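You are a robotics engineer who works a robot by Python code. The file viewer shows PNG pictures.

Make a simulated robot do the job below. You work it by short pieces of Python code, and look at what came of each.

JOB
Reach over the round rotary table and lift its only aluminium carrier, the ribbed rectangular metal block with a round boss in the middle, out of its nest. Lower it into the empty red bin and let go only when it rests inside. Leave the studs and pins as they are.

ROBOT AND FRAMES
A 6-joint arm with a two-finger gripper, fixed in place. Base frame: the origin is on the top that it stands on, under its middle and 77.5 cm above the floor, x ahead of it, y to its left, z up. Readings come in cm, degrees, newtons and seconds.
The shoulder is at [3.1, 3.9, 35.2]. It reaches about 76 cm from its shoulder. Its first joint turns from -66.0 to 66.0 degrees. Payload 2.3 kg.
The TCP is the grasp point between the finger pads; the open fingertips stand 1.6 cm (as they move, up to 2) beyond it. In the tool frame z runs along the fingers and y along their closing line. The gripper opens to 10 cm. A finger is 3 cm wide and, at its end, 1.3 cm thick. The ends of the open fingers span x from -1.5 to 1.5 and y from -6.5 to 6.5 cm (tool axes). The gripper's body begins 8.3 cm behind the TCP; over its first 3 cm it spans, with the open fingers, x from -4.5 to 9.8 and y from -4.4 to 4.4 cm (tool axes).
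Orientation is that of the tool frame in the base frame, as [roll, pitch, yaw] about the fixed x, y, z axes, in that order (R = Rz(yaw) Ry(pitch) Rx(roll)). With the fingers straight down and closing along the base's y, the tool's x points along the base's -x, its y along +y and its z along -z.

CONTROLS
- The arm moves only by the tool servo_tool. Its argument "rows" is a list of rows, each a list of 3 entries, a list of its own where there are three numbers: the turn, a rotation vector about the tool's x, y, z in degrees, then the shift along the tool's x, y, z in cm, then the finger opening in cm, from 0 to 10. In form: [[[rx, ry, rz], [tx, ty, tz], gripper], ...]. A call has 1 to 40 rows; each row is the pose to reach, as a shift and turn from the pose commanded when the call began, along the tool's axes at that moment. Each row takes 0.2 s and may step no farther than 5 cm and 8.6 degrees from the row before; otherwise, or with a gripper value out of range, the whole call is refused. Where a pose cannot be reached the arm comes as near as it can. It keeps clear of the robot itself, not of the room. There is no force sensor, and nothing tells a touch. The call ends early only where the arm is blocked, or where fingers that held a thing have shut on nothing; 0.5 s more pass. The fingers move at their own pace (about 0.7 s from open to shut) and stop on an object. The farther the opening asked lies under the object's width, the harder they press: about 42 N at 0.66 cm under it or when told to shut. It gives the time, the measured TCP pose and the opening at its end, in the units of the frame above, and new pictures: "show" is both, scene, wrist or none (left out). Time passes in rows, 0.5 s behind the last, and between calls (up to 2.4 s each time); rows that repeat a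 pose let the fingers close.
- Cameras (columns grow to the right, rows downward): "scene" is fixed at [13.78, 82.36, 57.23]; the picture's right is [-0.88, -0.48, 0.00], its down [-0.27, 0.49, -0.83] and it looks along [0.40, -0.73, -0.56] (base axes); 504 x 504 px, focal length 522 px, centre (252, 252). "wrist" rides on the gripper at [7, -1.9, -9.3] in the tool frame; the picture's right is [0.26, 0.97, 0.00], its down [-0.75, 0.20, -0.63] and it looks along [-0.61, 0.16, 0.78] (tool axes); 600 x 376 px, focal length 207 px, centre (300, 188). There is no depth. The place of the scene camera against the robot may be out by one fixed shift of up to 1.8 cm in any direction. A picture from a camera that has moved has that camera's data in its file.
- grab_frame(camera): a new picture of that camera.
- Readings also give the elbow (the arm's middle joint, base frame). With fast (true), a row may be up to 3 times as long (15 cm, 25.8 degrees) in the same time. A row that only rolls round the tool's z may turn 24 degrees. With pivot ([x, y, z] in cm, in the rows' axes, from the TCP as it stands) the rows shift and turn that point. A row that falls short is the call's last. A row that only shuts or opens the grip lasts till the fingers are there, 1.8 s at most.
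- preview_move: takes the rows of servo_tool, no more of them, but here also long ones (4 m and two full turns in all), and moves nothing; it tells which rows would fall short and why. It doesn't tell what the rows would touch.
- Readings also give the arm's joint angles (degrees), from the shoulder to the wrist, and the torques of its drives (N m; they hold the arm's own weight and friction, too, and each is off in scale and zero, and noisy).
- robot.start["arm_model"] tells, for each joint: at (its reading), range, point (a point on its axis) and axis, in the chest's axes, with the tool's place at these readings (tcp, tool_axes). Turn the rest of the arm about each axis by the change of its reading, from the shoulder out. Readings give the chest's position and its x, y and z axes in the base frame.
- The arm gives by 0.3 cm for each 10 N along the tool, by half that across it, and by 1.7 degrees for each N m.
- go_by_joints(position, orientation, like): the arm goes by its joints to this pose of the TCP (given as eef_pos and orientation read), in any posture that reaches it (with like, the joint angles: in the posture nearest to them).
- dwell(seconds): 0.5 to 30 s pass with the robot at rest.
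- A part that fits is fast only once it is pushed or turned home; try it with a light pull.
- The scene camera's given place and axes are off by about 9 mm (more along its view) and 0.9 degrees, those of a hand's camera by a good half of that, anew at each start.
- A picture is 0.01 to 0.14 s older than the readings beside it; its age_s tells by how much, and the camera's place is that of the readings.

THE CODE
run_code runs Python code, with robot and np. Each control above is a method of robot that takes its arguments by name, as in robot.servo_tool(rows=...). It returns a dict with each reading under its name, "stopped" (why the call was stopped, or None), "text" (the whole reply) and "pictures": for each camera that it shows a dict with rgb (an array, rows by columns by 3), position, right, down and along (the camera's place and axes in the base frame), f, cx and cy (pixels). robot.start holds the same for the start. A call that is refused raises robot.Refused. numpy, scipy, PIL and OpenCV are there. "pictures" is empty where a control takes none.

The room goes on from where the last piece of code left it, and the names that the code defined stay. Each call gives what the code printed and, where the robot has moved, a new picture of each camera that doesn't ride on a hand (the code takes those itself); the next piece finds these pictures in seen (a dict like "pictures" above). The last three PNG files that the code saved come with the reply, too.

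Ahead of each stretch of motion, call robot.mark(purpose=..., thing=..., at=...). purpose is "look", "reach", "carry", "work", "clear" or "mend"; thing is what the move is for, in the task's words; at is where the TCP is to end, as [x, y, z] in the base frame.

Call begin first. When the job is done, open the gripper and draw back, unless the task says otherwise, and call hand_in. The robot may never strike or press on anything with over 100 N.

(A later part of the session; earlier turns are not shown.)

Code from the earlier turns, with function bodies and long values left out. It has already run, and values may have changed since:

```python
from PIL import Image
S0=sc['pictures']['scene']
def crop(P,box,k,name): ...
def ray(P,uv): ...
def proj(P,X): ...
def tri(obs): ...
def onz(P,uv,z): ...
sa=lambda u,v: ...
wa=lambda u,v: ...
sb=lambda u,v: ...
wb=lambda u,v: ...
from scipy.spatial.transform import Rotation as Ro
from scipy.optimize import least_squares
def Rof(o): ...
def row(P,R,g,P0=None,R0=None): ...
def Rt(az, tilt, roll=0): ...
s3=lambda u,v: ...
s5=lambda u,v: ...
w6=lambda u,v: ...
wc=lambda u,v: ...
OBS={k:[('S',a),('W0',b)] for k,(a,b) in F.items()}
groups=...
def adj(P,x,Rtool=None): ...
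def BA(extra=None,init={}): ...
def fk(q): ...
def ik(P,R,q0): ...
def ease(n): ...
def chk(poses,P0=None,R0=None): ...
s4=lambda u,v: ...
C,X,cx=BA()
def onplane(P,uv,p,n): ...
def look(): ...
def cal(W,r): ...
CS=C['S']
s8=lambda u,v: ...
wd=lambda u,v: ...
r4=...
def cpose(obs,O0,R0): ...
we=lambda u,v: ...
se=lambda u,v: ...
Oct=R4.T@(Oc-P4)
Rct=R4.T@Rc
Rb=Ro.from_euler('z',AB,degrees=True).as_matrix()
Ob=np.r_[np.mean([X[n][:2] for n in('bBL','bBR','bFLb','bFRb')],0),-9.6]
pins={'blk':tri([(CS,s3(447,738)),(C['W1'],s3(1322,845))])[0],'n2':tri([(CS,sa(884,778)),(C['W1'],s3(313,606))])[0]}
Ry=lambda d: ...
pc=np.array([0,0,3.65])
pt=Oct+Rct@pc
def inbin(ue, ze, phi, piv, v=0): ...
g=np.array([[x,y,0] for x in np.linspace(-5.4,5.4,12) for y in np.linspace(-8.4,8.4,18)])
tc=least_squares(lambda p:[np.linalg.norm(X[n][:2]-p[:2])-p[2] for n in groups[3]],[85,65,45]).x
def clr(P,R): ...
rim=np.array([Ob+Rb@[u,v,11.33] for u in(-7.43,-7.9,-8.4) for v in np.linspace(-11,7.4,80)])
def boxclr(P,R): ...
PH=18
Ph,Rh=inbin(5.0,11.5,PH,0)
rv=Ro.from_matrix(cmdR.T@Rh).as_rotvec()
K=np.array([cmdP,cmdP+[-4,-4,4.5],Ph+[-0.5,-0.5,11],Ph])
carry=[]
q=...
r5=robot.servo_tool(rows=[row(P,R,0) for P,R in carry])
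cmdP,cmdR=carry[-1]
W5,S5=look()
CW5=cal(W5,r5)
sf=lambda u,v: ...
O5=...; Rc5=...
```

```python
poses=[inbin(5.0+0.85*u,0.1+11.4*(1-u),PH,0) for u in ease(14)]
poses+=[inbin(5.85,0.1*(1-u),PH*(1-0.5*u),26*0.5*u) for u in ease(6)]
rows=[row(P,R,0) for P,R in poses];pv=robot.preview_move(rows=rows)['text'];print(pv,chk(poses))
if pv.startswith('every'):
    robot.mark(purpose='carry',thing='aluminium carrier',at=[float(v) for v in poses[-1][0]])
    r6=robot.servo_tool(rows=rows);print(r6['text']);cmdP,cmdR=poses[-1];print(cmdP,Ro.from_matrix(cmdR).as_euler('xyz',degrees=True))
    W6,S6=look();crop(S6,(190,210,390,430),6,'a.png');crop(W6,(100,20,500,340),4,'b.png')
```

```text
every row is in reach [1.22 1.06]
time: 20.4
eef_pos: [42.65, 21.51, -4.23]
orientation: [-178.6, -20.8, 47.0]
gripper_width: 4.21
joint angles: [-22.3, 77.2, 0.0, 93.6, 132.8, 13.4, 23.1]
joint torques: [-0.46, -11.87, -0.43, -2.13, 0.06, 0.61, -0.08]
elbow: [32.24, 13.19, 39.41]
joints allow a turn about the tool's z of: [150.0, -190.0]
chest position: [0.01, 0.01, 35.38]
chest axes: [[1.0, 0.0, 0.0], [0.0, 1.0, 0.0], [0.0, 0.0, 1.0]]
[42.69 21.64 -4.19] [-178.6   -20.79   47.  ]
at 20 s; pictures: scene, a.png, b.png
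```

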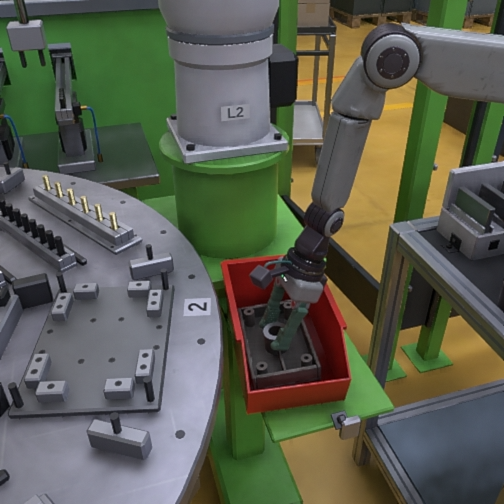

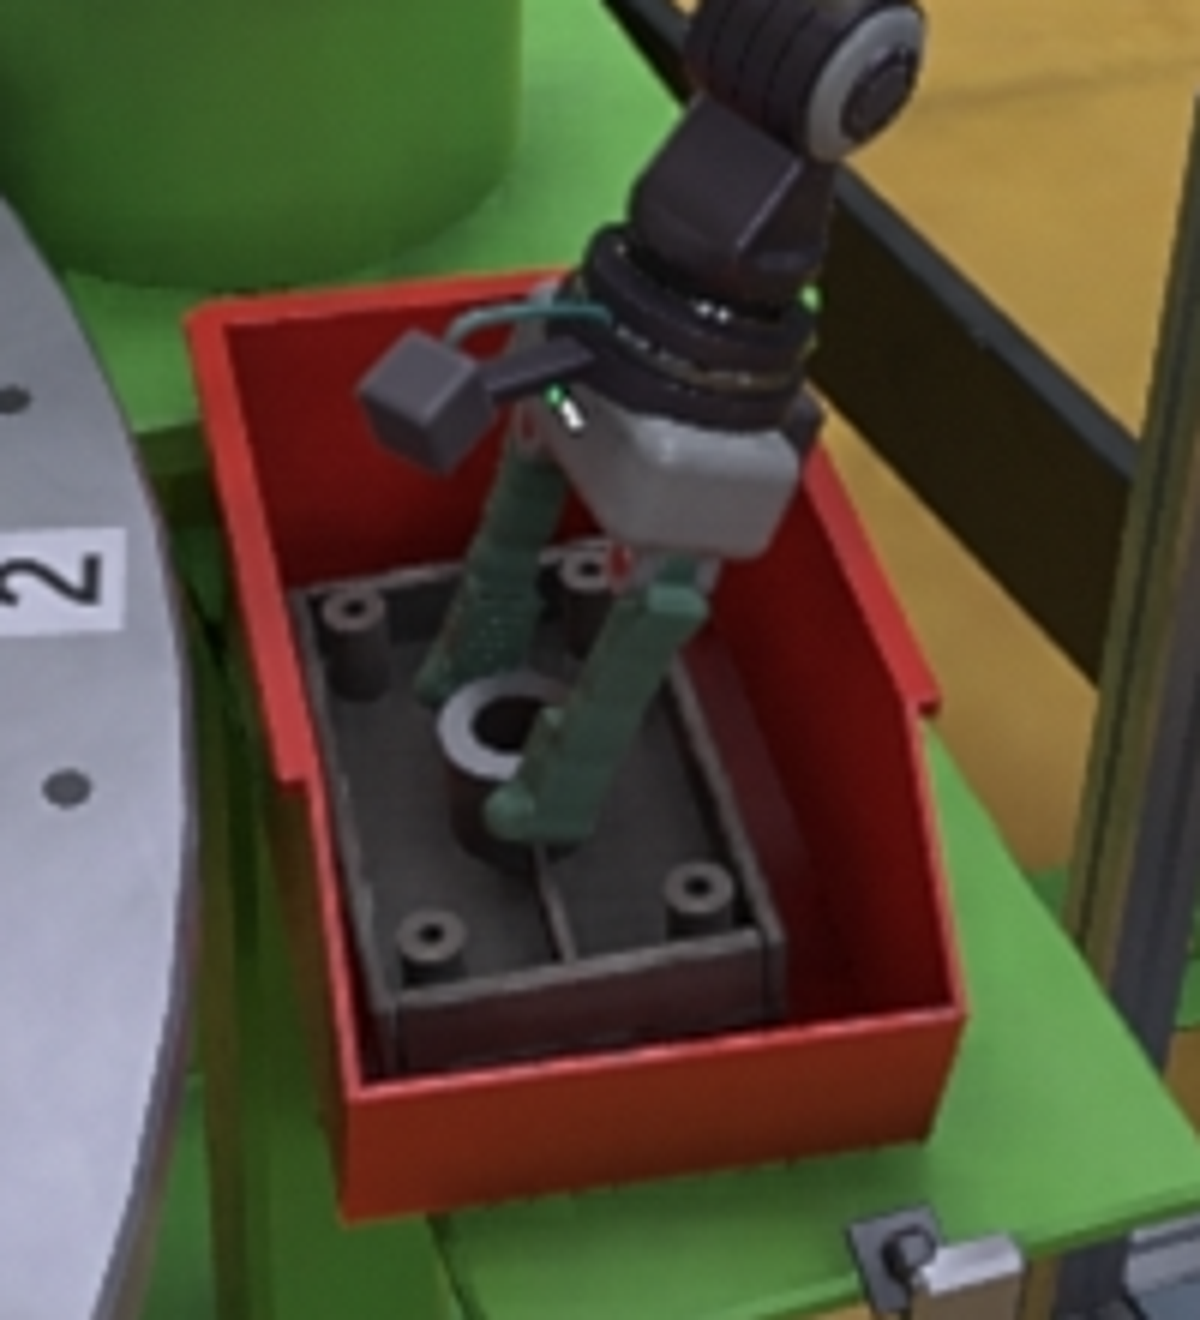

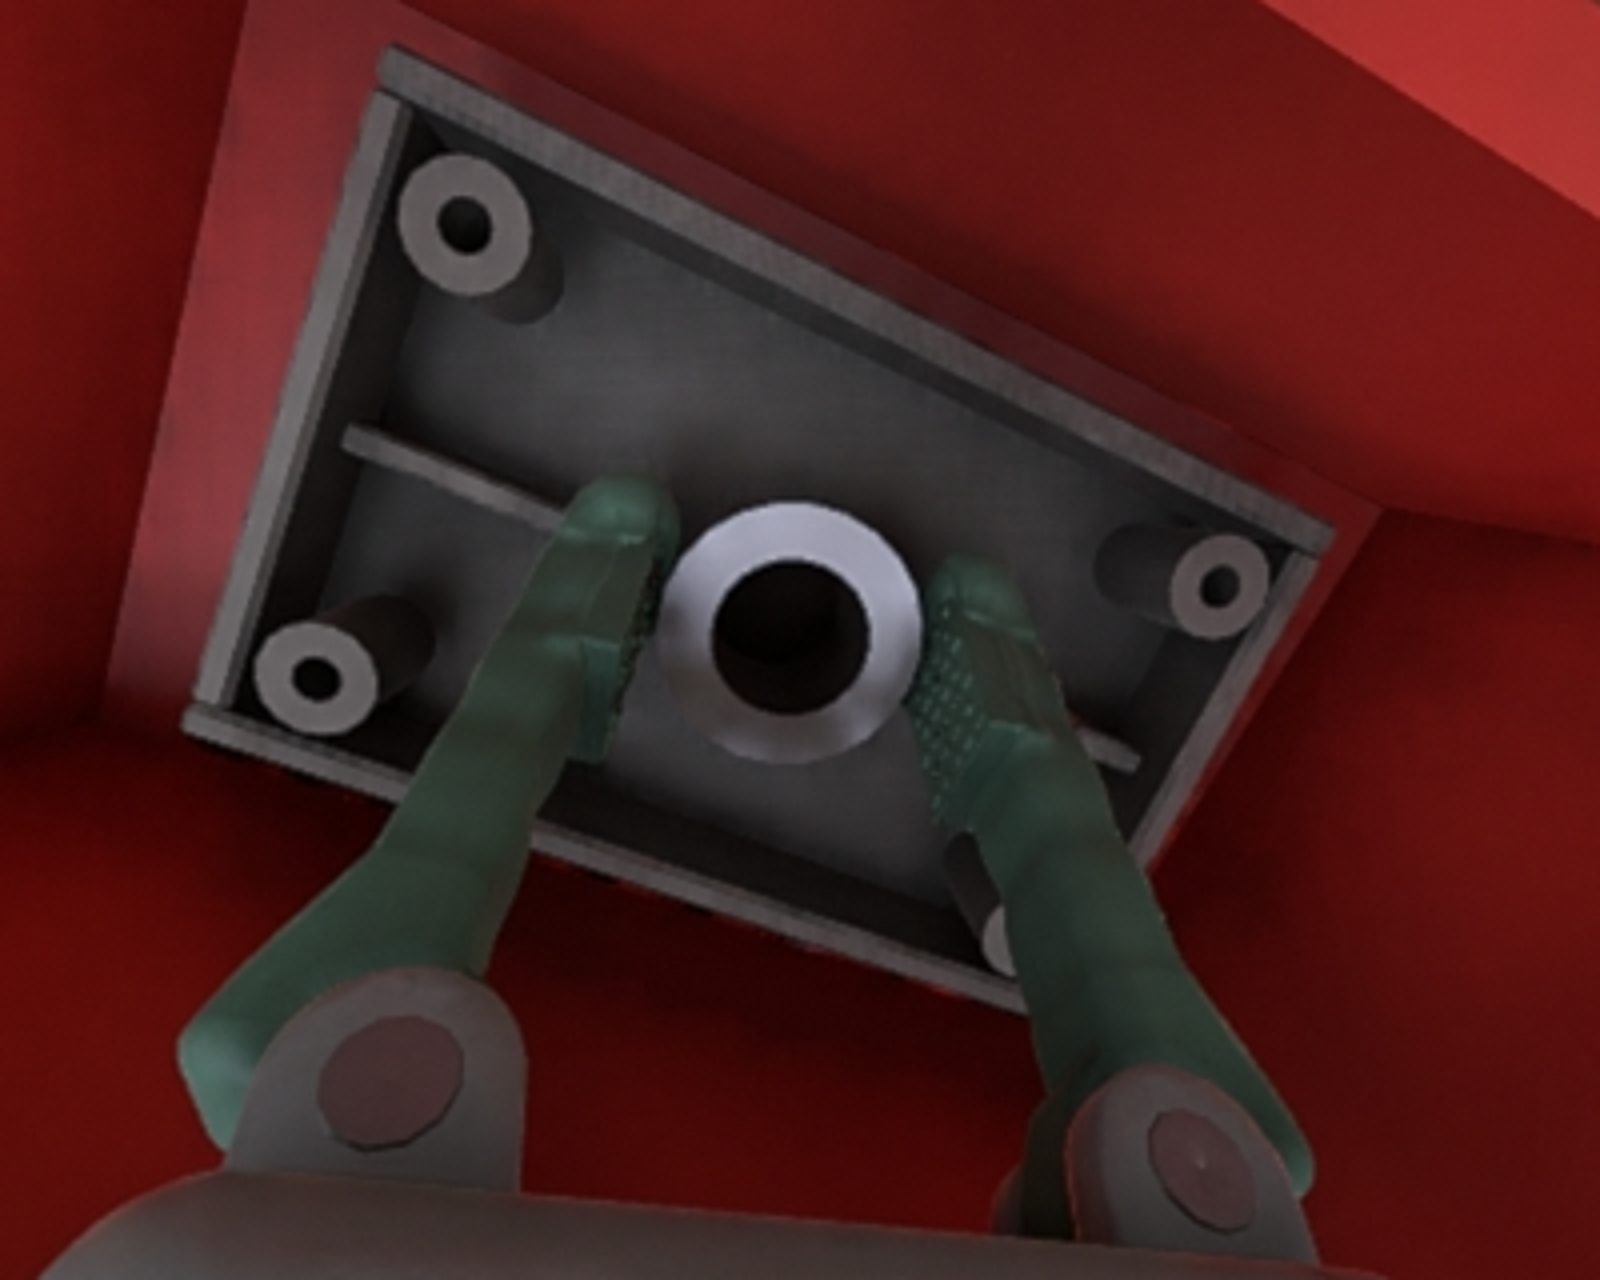

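```python
CW6=cal(W6,r6);sg=lambda u,v:(190+u/6,210+v/6)
O6,Rc6=cpose([(CW6,'boss',we(791,639)),(CW6,'p3',we(464,224)),(CW6,'p2',we(316,679)),(CW6,'p4',we(1220,586)),(CS,'p4',sg(354,608)),(CS,'p3',sg(432,934)),(CS,'p2',sg(699,886)),(CS,'p1',sg(591,569))],cmdP-[0,0,4],Rb@Ry(9))
for p in[(5.4,8.4,0),(5.4,-8.4,0),(-5.4,8.4,0),(-5.4,-8.4,0)]: print(p,Rb.T@(O6+Rc6@p-Ob))
P6=np.array(r6['eef_pos']);R6=Rof(r6['orientation']);print(R6.T@(O6+Rc6@pc-P6),pt,Rb.T@(O6+Rc6@pc-Ob))
```

```text
carrier [42.39 21.29 -8.81] [ 0.08  4.32 37.49] rms 0.46242492318501105
(5.4, 8.4, 0) [5.95 8.3  0.39]
(5.4, -8.4, 0) [ 5.9  -8.5   0.37]
(-5.4, 8.4, 0) [-4.82  8.33  1.2 ]
(-5.4, -8.4, 0) [-4.87 -8.47  1.18]
[-0.4   0.03  0.86] [-0.26  0.05  0.93] [ 0.82 -0.09  4.43]
at 20 s; pictures: none, as the robot has not moved
```

```python
pv0=cmdP+cmdR@pt;poses=[]
for u in ease(4):
    R=Rb@Ry(-4.3*u)@Rb.T@cmdR@Ry(-6.0*u)
    poses.append((pv0+Rb@np.array([-0.28,0,-0.58])*u-R@pt,R))
print(poses[-1][0],boxclr(*poses[-1]))
robot.mark(purpose='carry',thing='aluminium carrier',at=[float(v) for v in poses[-1][0]])
r7=robot.servo_tool(rows=[row(P,R,0) for P,R in poses]);print(r7['text']);cmdP,cmdR=poses[-1]
W7,S7=look();crop(S7,(190,210,390,430),6,'a.png');crop(W7,(100,20,500,340),4,'b.png')
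```

```text
[42.48 21.5  -4.77] 0.94
time: 21.4
eef_pos: [42.44, 21.4, -4.64]
orientation: [-179.2, -19.3, 47.3]
gripper_width: 4.21
joint angles: [-22.9, 77.6, 0.0, 92.6, 131.1, 11.4, 25.2]
joint torques: [-1.26, -8.86, -0.35, -0.24, -0.04, 0.24, -0.08]
elbow: [31.64, 13.7, 38.98]
joints allow a turn about the tool's z of: [150.0, -200.0]
chest position: [0.01, 0.01, 35.38]
chest axes: [[1.0, 0.0, 0.0], [0.0, 1.0, 0.0], [0.0, 0.0, 1.0]]
at 21 s; pictures: scene, a.png, b.png
```

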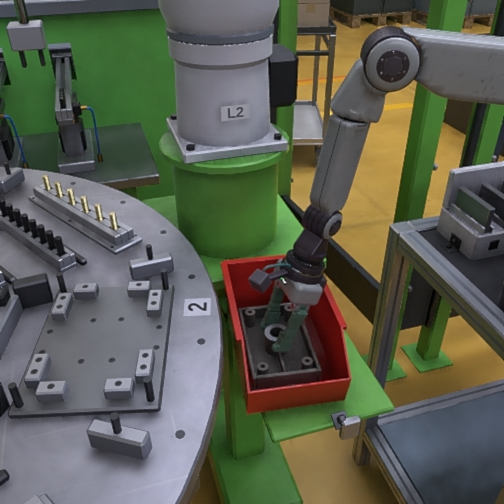

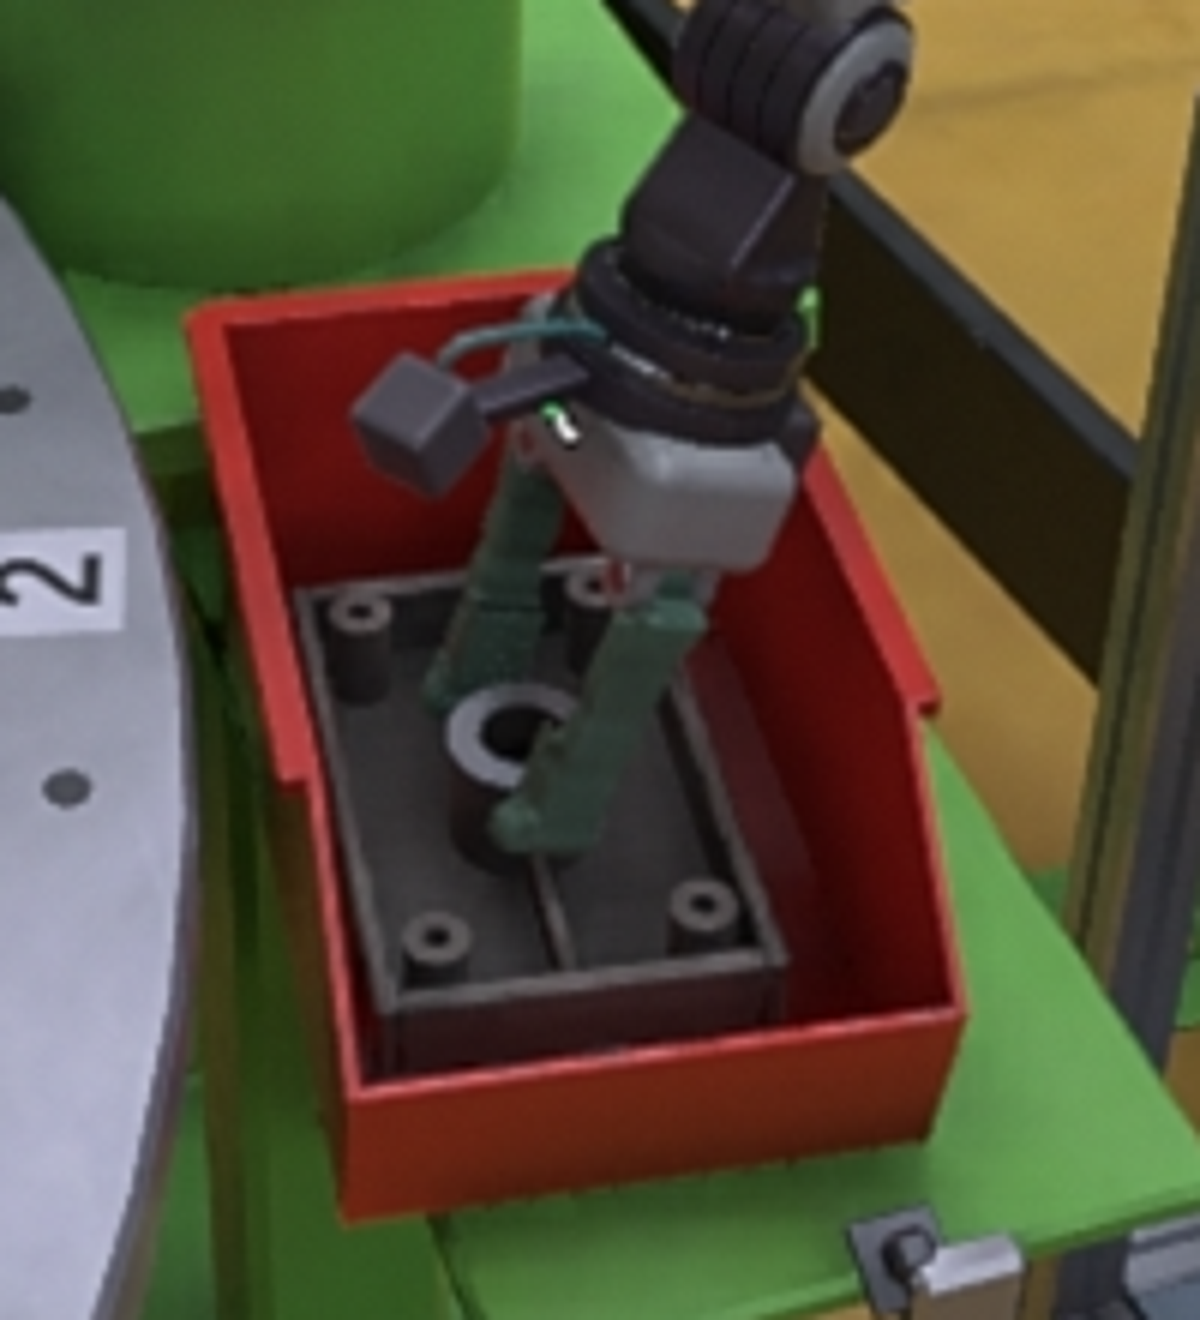

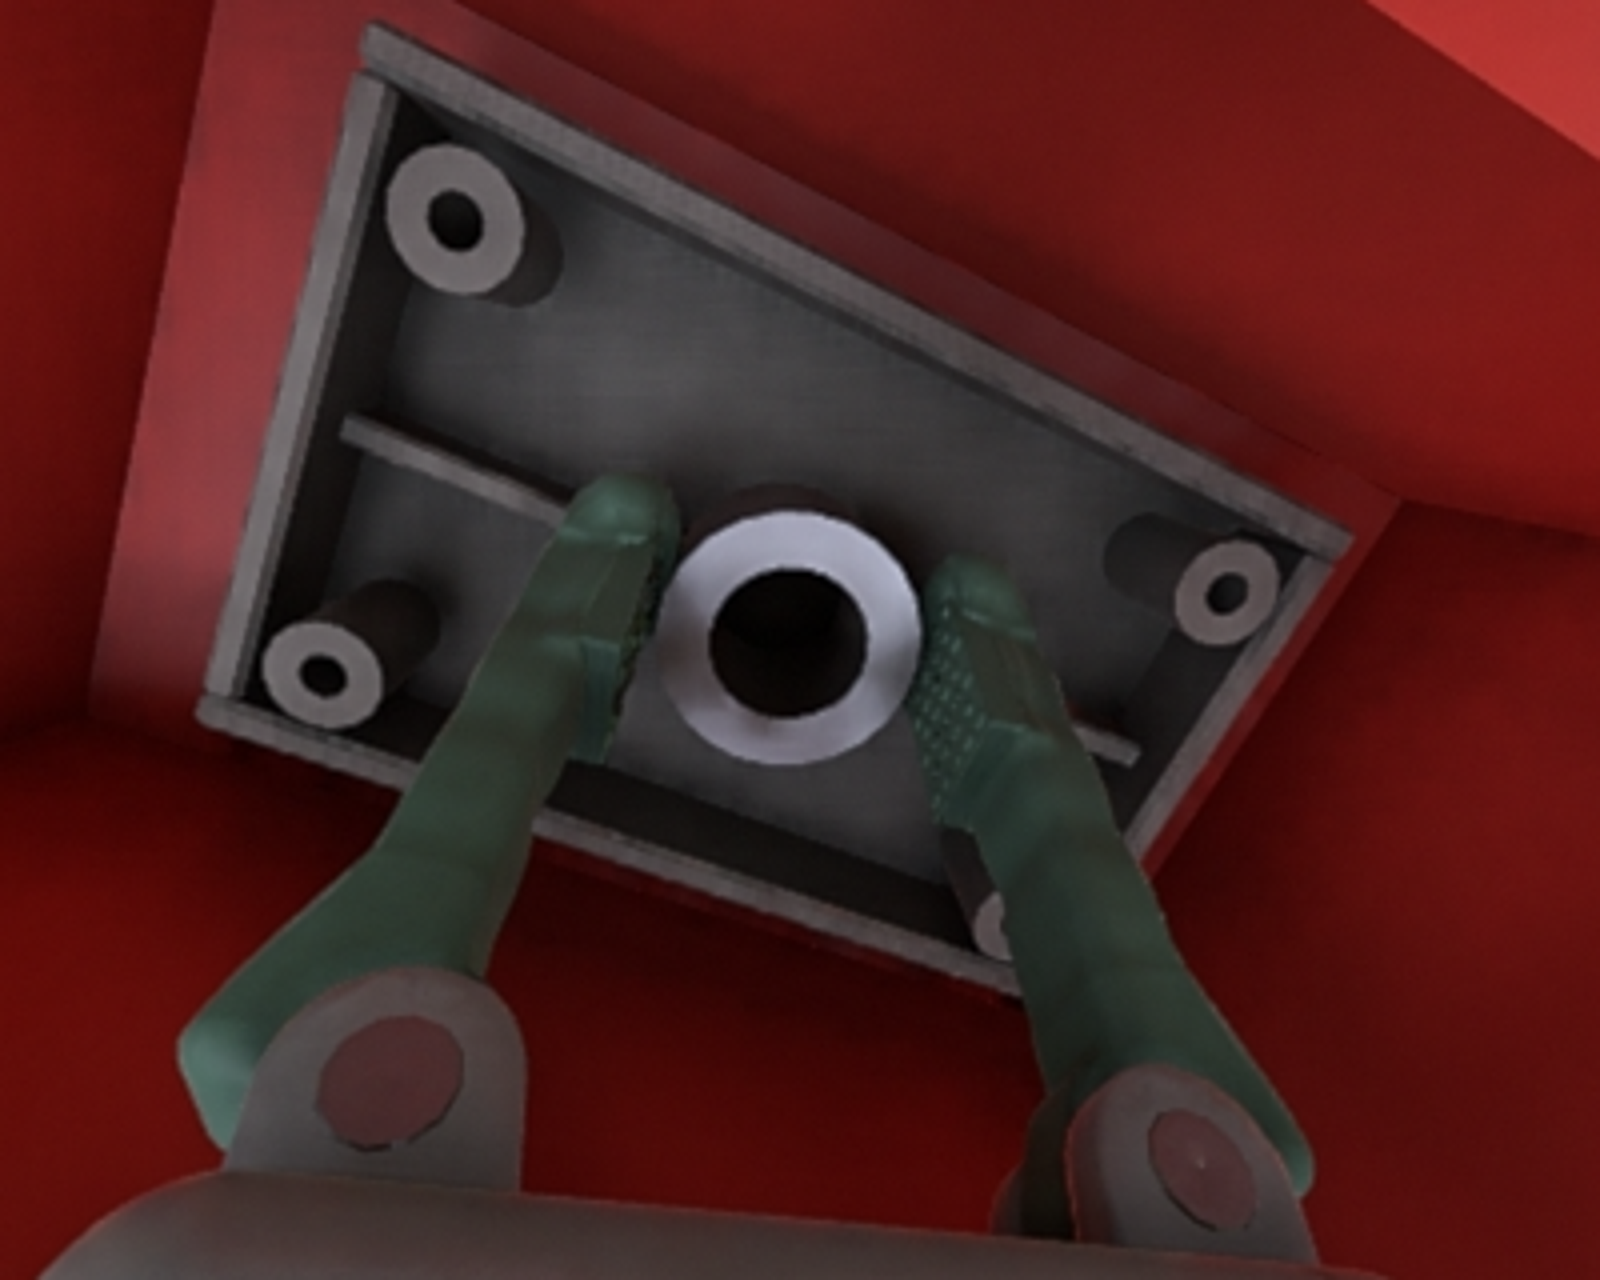

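```python
CW7=cal(W7,r7)
O7,Rc7=cpose([(CW7,'boss',we(789,644)),(CW7,'p3',we(455,221)),(CW7,'p2',we(323,676)),(CW7,'p4',we(1228,593)),(CS,'p4',sg(359,612)),(CS,'p3',sg(437,936)),(CS,'p2',sg(704,903))],O6,Rb)
for p in[(5.4,8.4,0),(5.4,-8.4,0),(-5.4,8.4,0),(-5.4,-8.4,0)]: print(p,Rb.T@(O7+Rc7@p-Ob))
Pup=cmdP+np.array([0,0,22]);q=np.array(r7['joint angles']);out=[]
for u in ease(12):
    P=cmdP+(Pup-cmdP)*u+Rb@np.array([-2.0,0,0])*u*u;q,e=ik(P,cmdR,q);out.append((P,cmdR));print(P,q,boxclr(P,cmdR))
rows=[[[0,0,0],[0,0,0],7.0]]+[row(P,R,7+3*u) for (P,R),u in zip(out,ease(12))]
print(robot.preview_move(rows=rows)['text'])
```

```text
carrier [42.41 21.33 -9.05] [-0.02 -0.09 37.32] rms 0.39018529967219917
(5.4, 8.4, 0) [6.03 8.31 0.56]
(5.4, -8.4, 0) [ 5.94 -8.49  0.56]
(-5.4, 8.4, 0) [-4.77  8.37  0.54]
(-5.4, -8.4, 0) [-4.86 -8.43  0.54]
[42.48 21.5  -4.33] [-23.16  77.44   0.    92.79 131.86  11.08  24.54] 1.08
[42.47 21.49 -3.14] [-23.16  75.2    0.    94.62 130.28  10.82  26.15] 1.77
[42.44 21.47 -1.33] [-23.14  71.84   0.    97.22 127.07  10.34  29.4 ] 3.4
[42.38 21.41  0.94] [-23.12  67.64   0.   100.21 121.34   9.66  35.19] 5.59
[42.26 21.32  3.51] [-23.06  62.88   0.   103.25 111.83   8.9   44.77] 8.12
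[42.09 21.19  6.23] [-22.99  57.84   0.   106.07  97.53   8.35  59.16] 10.82
[41.87 21.02  8.96] [-22.89  52.8    0.   108.47  79.56   8.45  77.23] 13.52
[41.61 20.83 11.53] [-22.78  48.05   0.   110.36  62.32   9.43  94.57] 16.08
[41.35 20.63 13.8 ] [-22.66  43.89   0.   111.71  49.45  11.06 107.54] 18.33
[41.12 20.45 15.6 ] [-22.55  40.59   0.   112.57  41.29  12.81 115.77] 20.14
[40.96 20.32 16.8 ] [-22.47  38.42   0.   113.04  36.85  14.16 120.27] 21.34
[40.9  20.27 17.23] [-22.44  37.64   0.   113.18  35.41  14.68 121.72] 21.77
every row is in reach
at 21 s; pictures: scene
```

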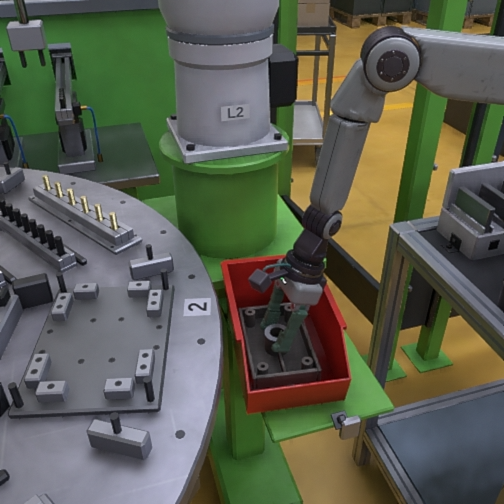

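```python
q=np.array(r7['joint angles']);out=[];U=ease(12)
for u in U:
    P=cmdP+np.array([0,0,21])*u;R=Rb@Ry(-12*u*u)@Rb.T@cmdR;q,e=ik(P,R,q);out.append((P,R));print(P,q,boxclr(P,R))
rows=[[[0,0,0],[0,0,0],7.0]]+[row(P,R,7+3*u) for (P,R),u in zip(out,U)]
pv=robot.preview_move(rows=rows)['text'];print(pv)
if pv.startswith('every') and min(boxclr(*o) for o in out)>0.9:
    robot.mark(purpose='clear',thing='aluminium carrier',at=[float(v) for v in out[-1][0]])
    r8=robot.servo_tool(rows=rows);print(r8['text']);cmdP,cmdR=out[-1]
    W8,S8=look();crop(W8,(0,0,600,376),2,'b.png')
    Image.fromarray(np.hstack([S0['rgb'][150:480,:400],S8['rgb'][150:480,:400]])).resize((1920,792),Image.BICUBIC).save('a.png')
```

```text
[42.48 21.5  -4.35] [-23.16  77.48   0.    92.76 131.9   11.09  24.49] 1.07
[42.48 21.5  -3.21] [-23.15  75.35   0.    94.53 130.71  10.91  25.7 ] 1.71
[42.48 21.5  -1.49] [-23.13  72.16   0.    97.12 128.96  10.71  27.47] 3.22
[42.48 21.5   0.68] [-23.06  68.21   0.   100.21 126.92  10.6   29.51] 5.24
[42.48 21.5   3.13] [-22.95  63.75   0.   103.54 124.97  10.64  31.43] 7.54
[42.48 21.5   5.73] [-22.79  59.06   0.   106.89 123.45  10.89  32.9 ] 9.95
[42.48 21.5   8.33] [-22.58  54.4    0.   110.05 122.56  11.35  33.71] 12.32
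[42.48 21.5  10.79] [-22.33  50.03   0.   112.88 122.29  11.98  33.89] 14.51
[42.48 21.5  12.95] [-22.07  46.2    0.   115.26 122.48  12.7   33.6 ] 16.4
[42.48 21.5  14.68] [-21.84  43.18   0.   117.07 122.9   13.39  33.11] 17.88
[42.48 21.5  15.82] [-21.68  41.19   0.   118.23 123.29  13.91  32.67] 18.84
[42.48 21.5  16.23] [-21.61  40.48   0.   118.64 123.45  14.11  32.49] 19.19
every row is in reach
time: 24.9
eef_pos: [42.57, 21.38, 16.12]
orientation: [178.4, -30.8, 48.2]
gripper_width: 9.94
joint angles: [-21.4, 40.2, 0.0, 118.7, 122.4, 14.1, 33.5]
joint torques: [-0.64, -8.66, -0.43, -2.08, 0.18, 0.5, -0.08]
elbow: [24.35, 9.7, 56.25]
joints allow a turn about the tool's z of: [140.0, -210.0]
chest position: [0.01, 0.01, 35.38]
chest axes: [[1.0, 0.0, 0.0], [0.0, 1.0, 0.0], [0.0, 0.0, 1.0]]
at 25 s; pictures: scene, b.png, a.png
```

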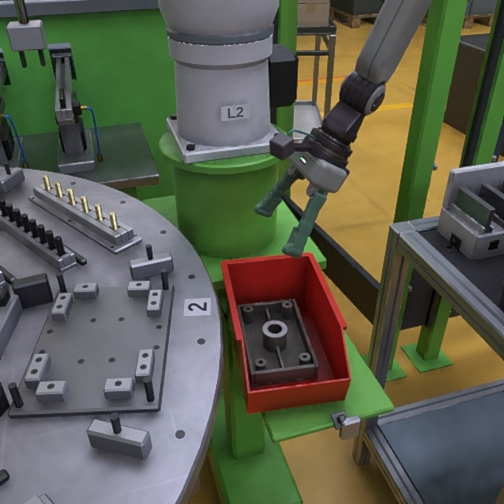

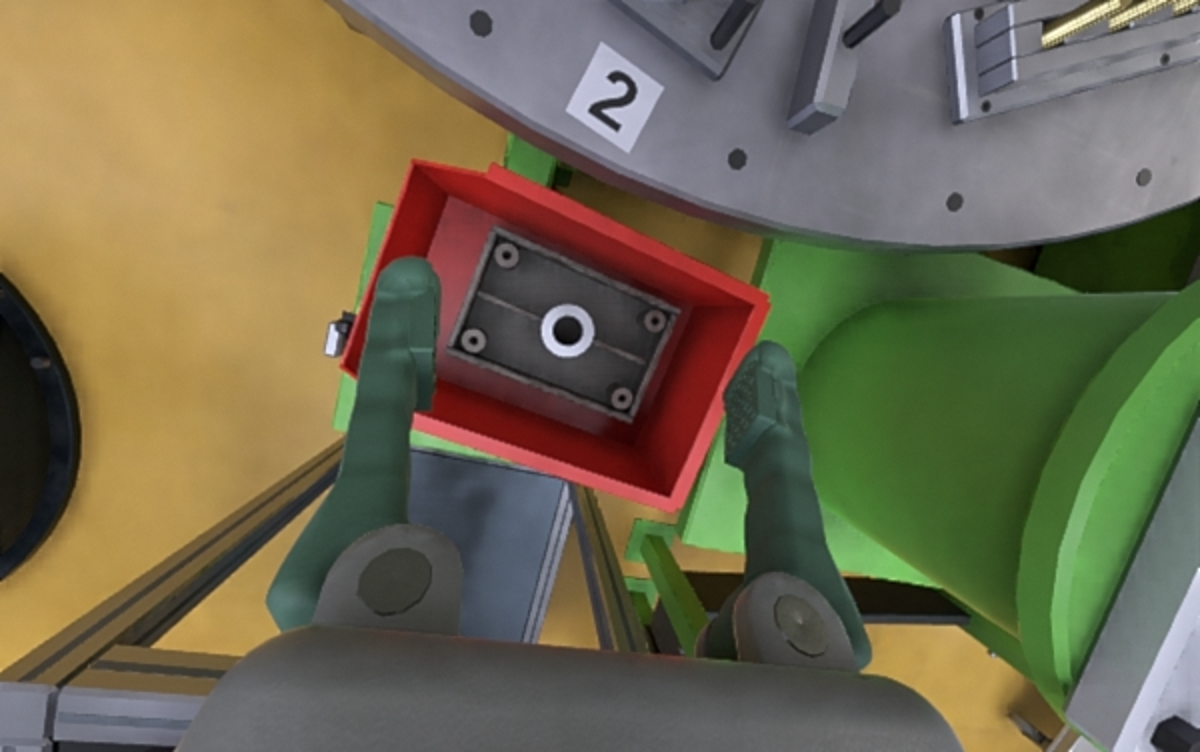

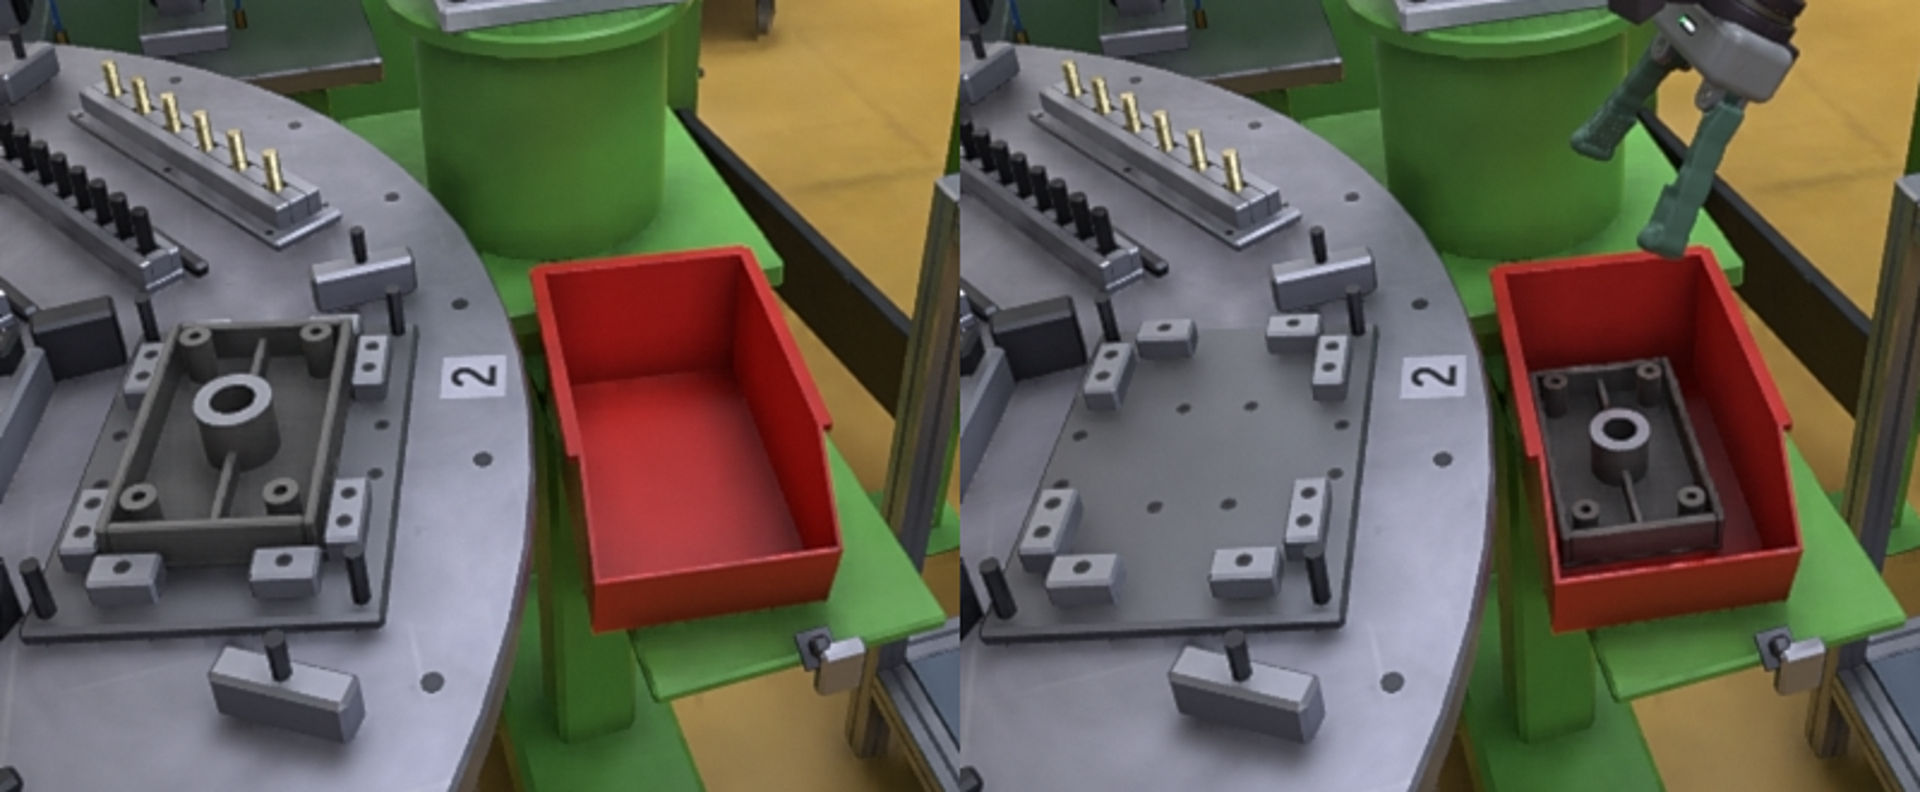

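Request:
hand_in()

```text
Handed in.
```

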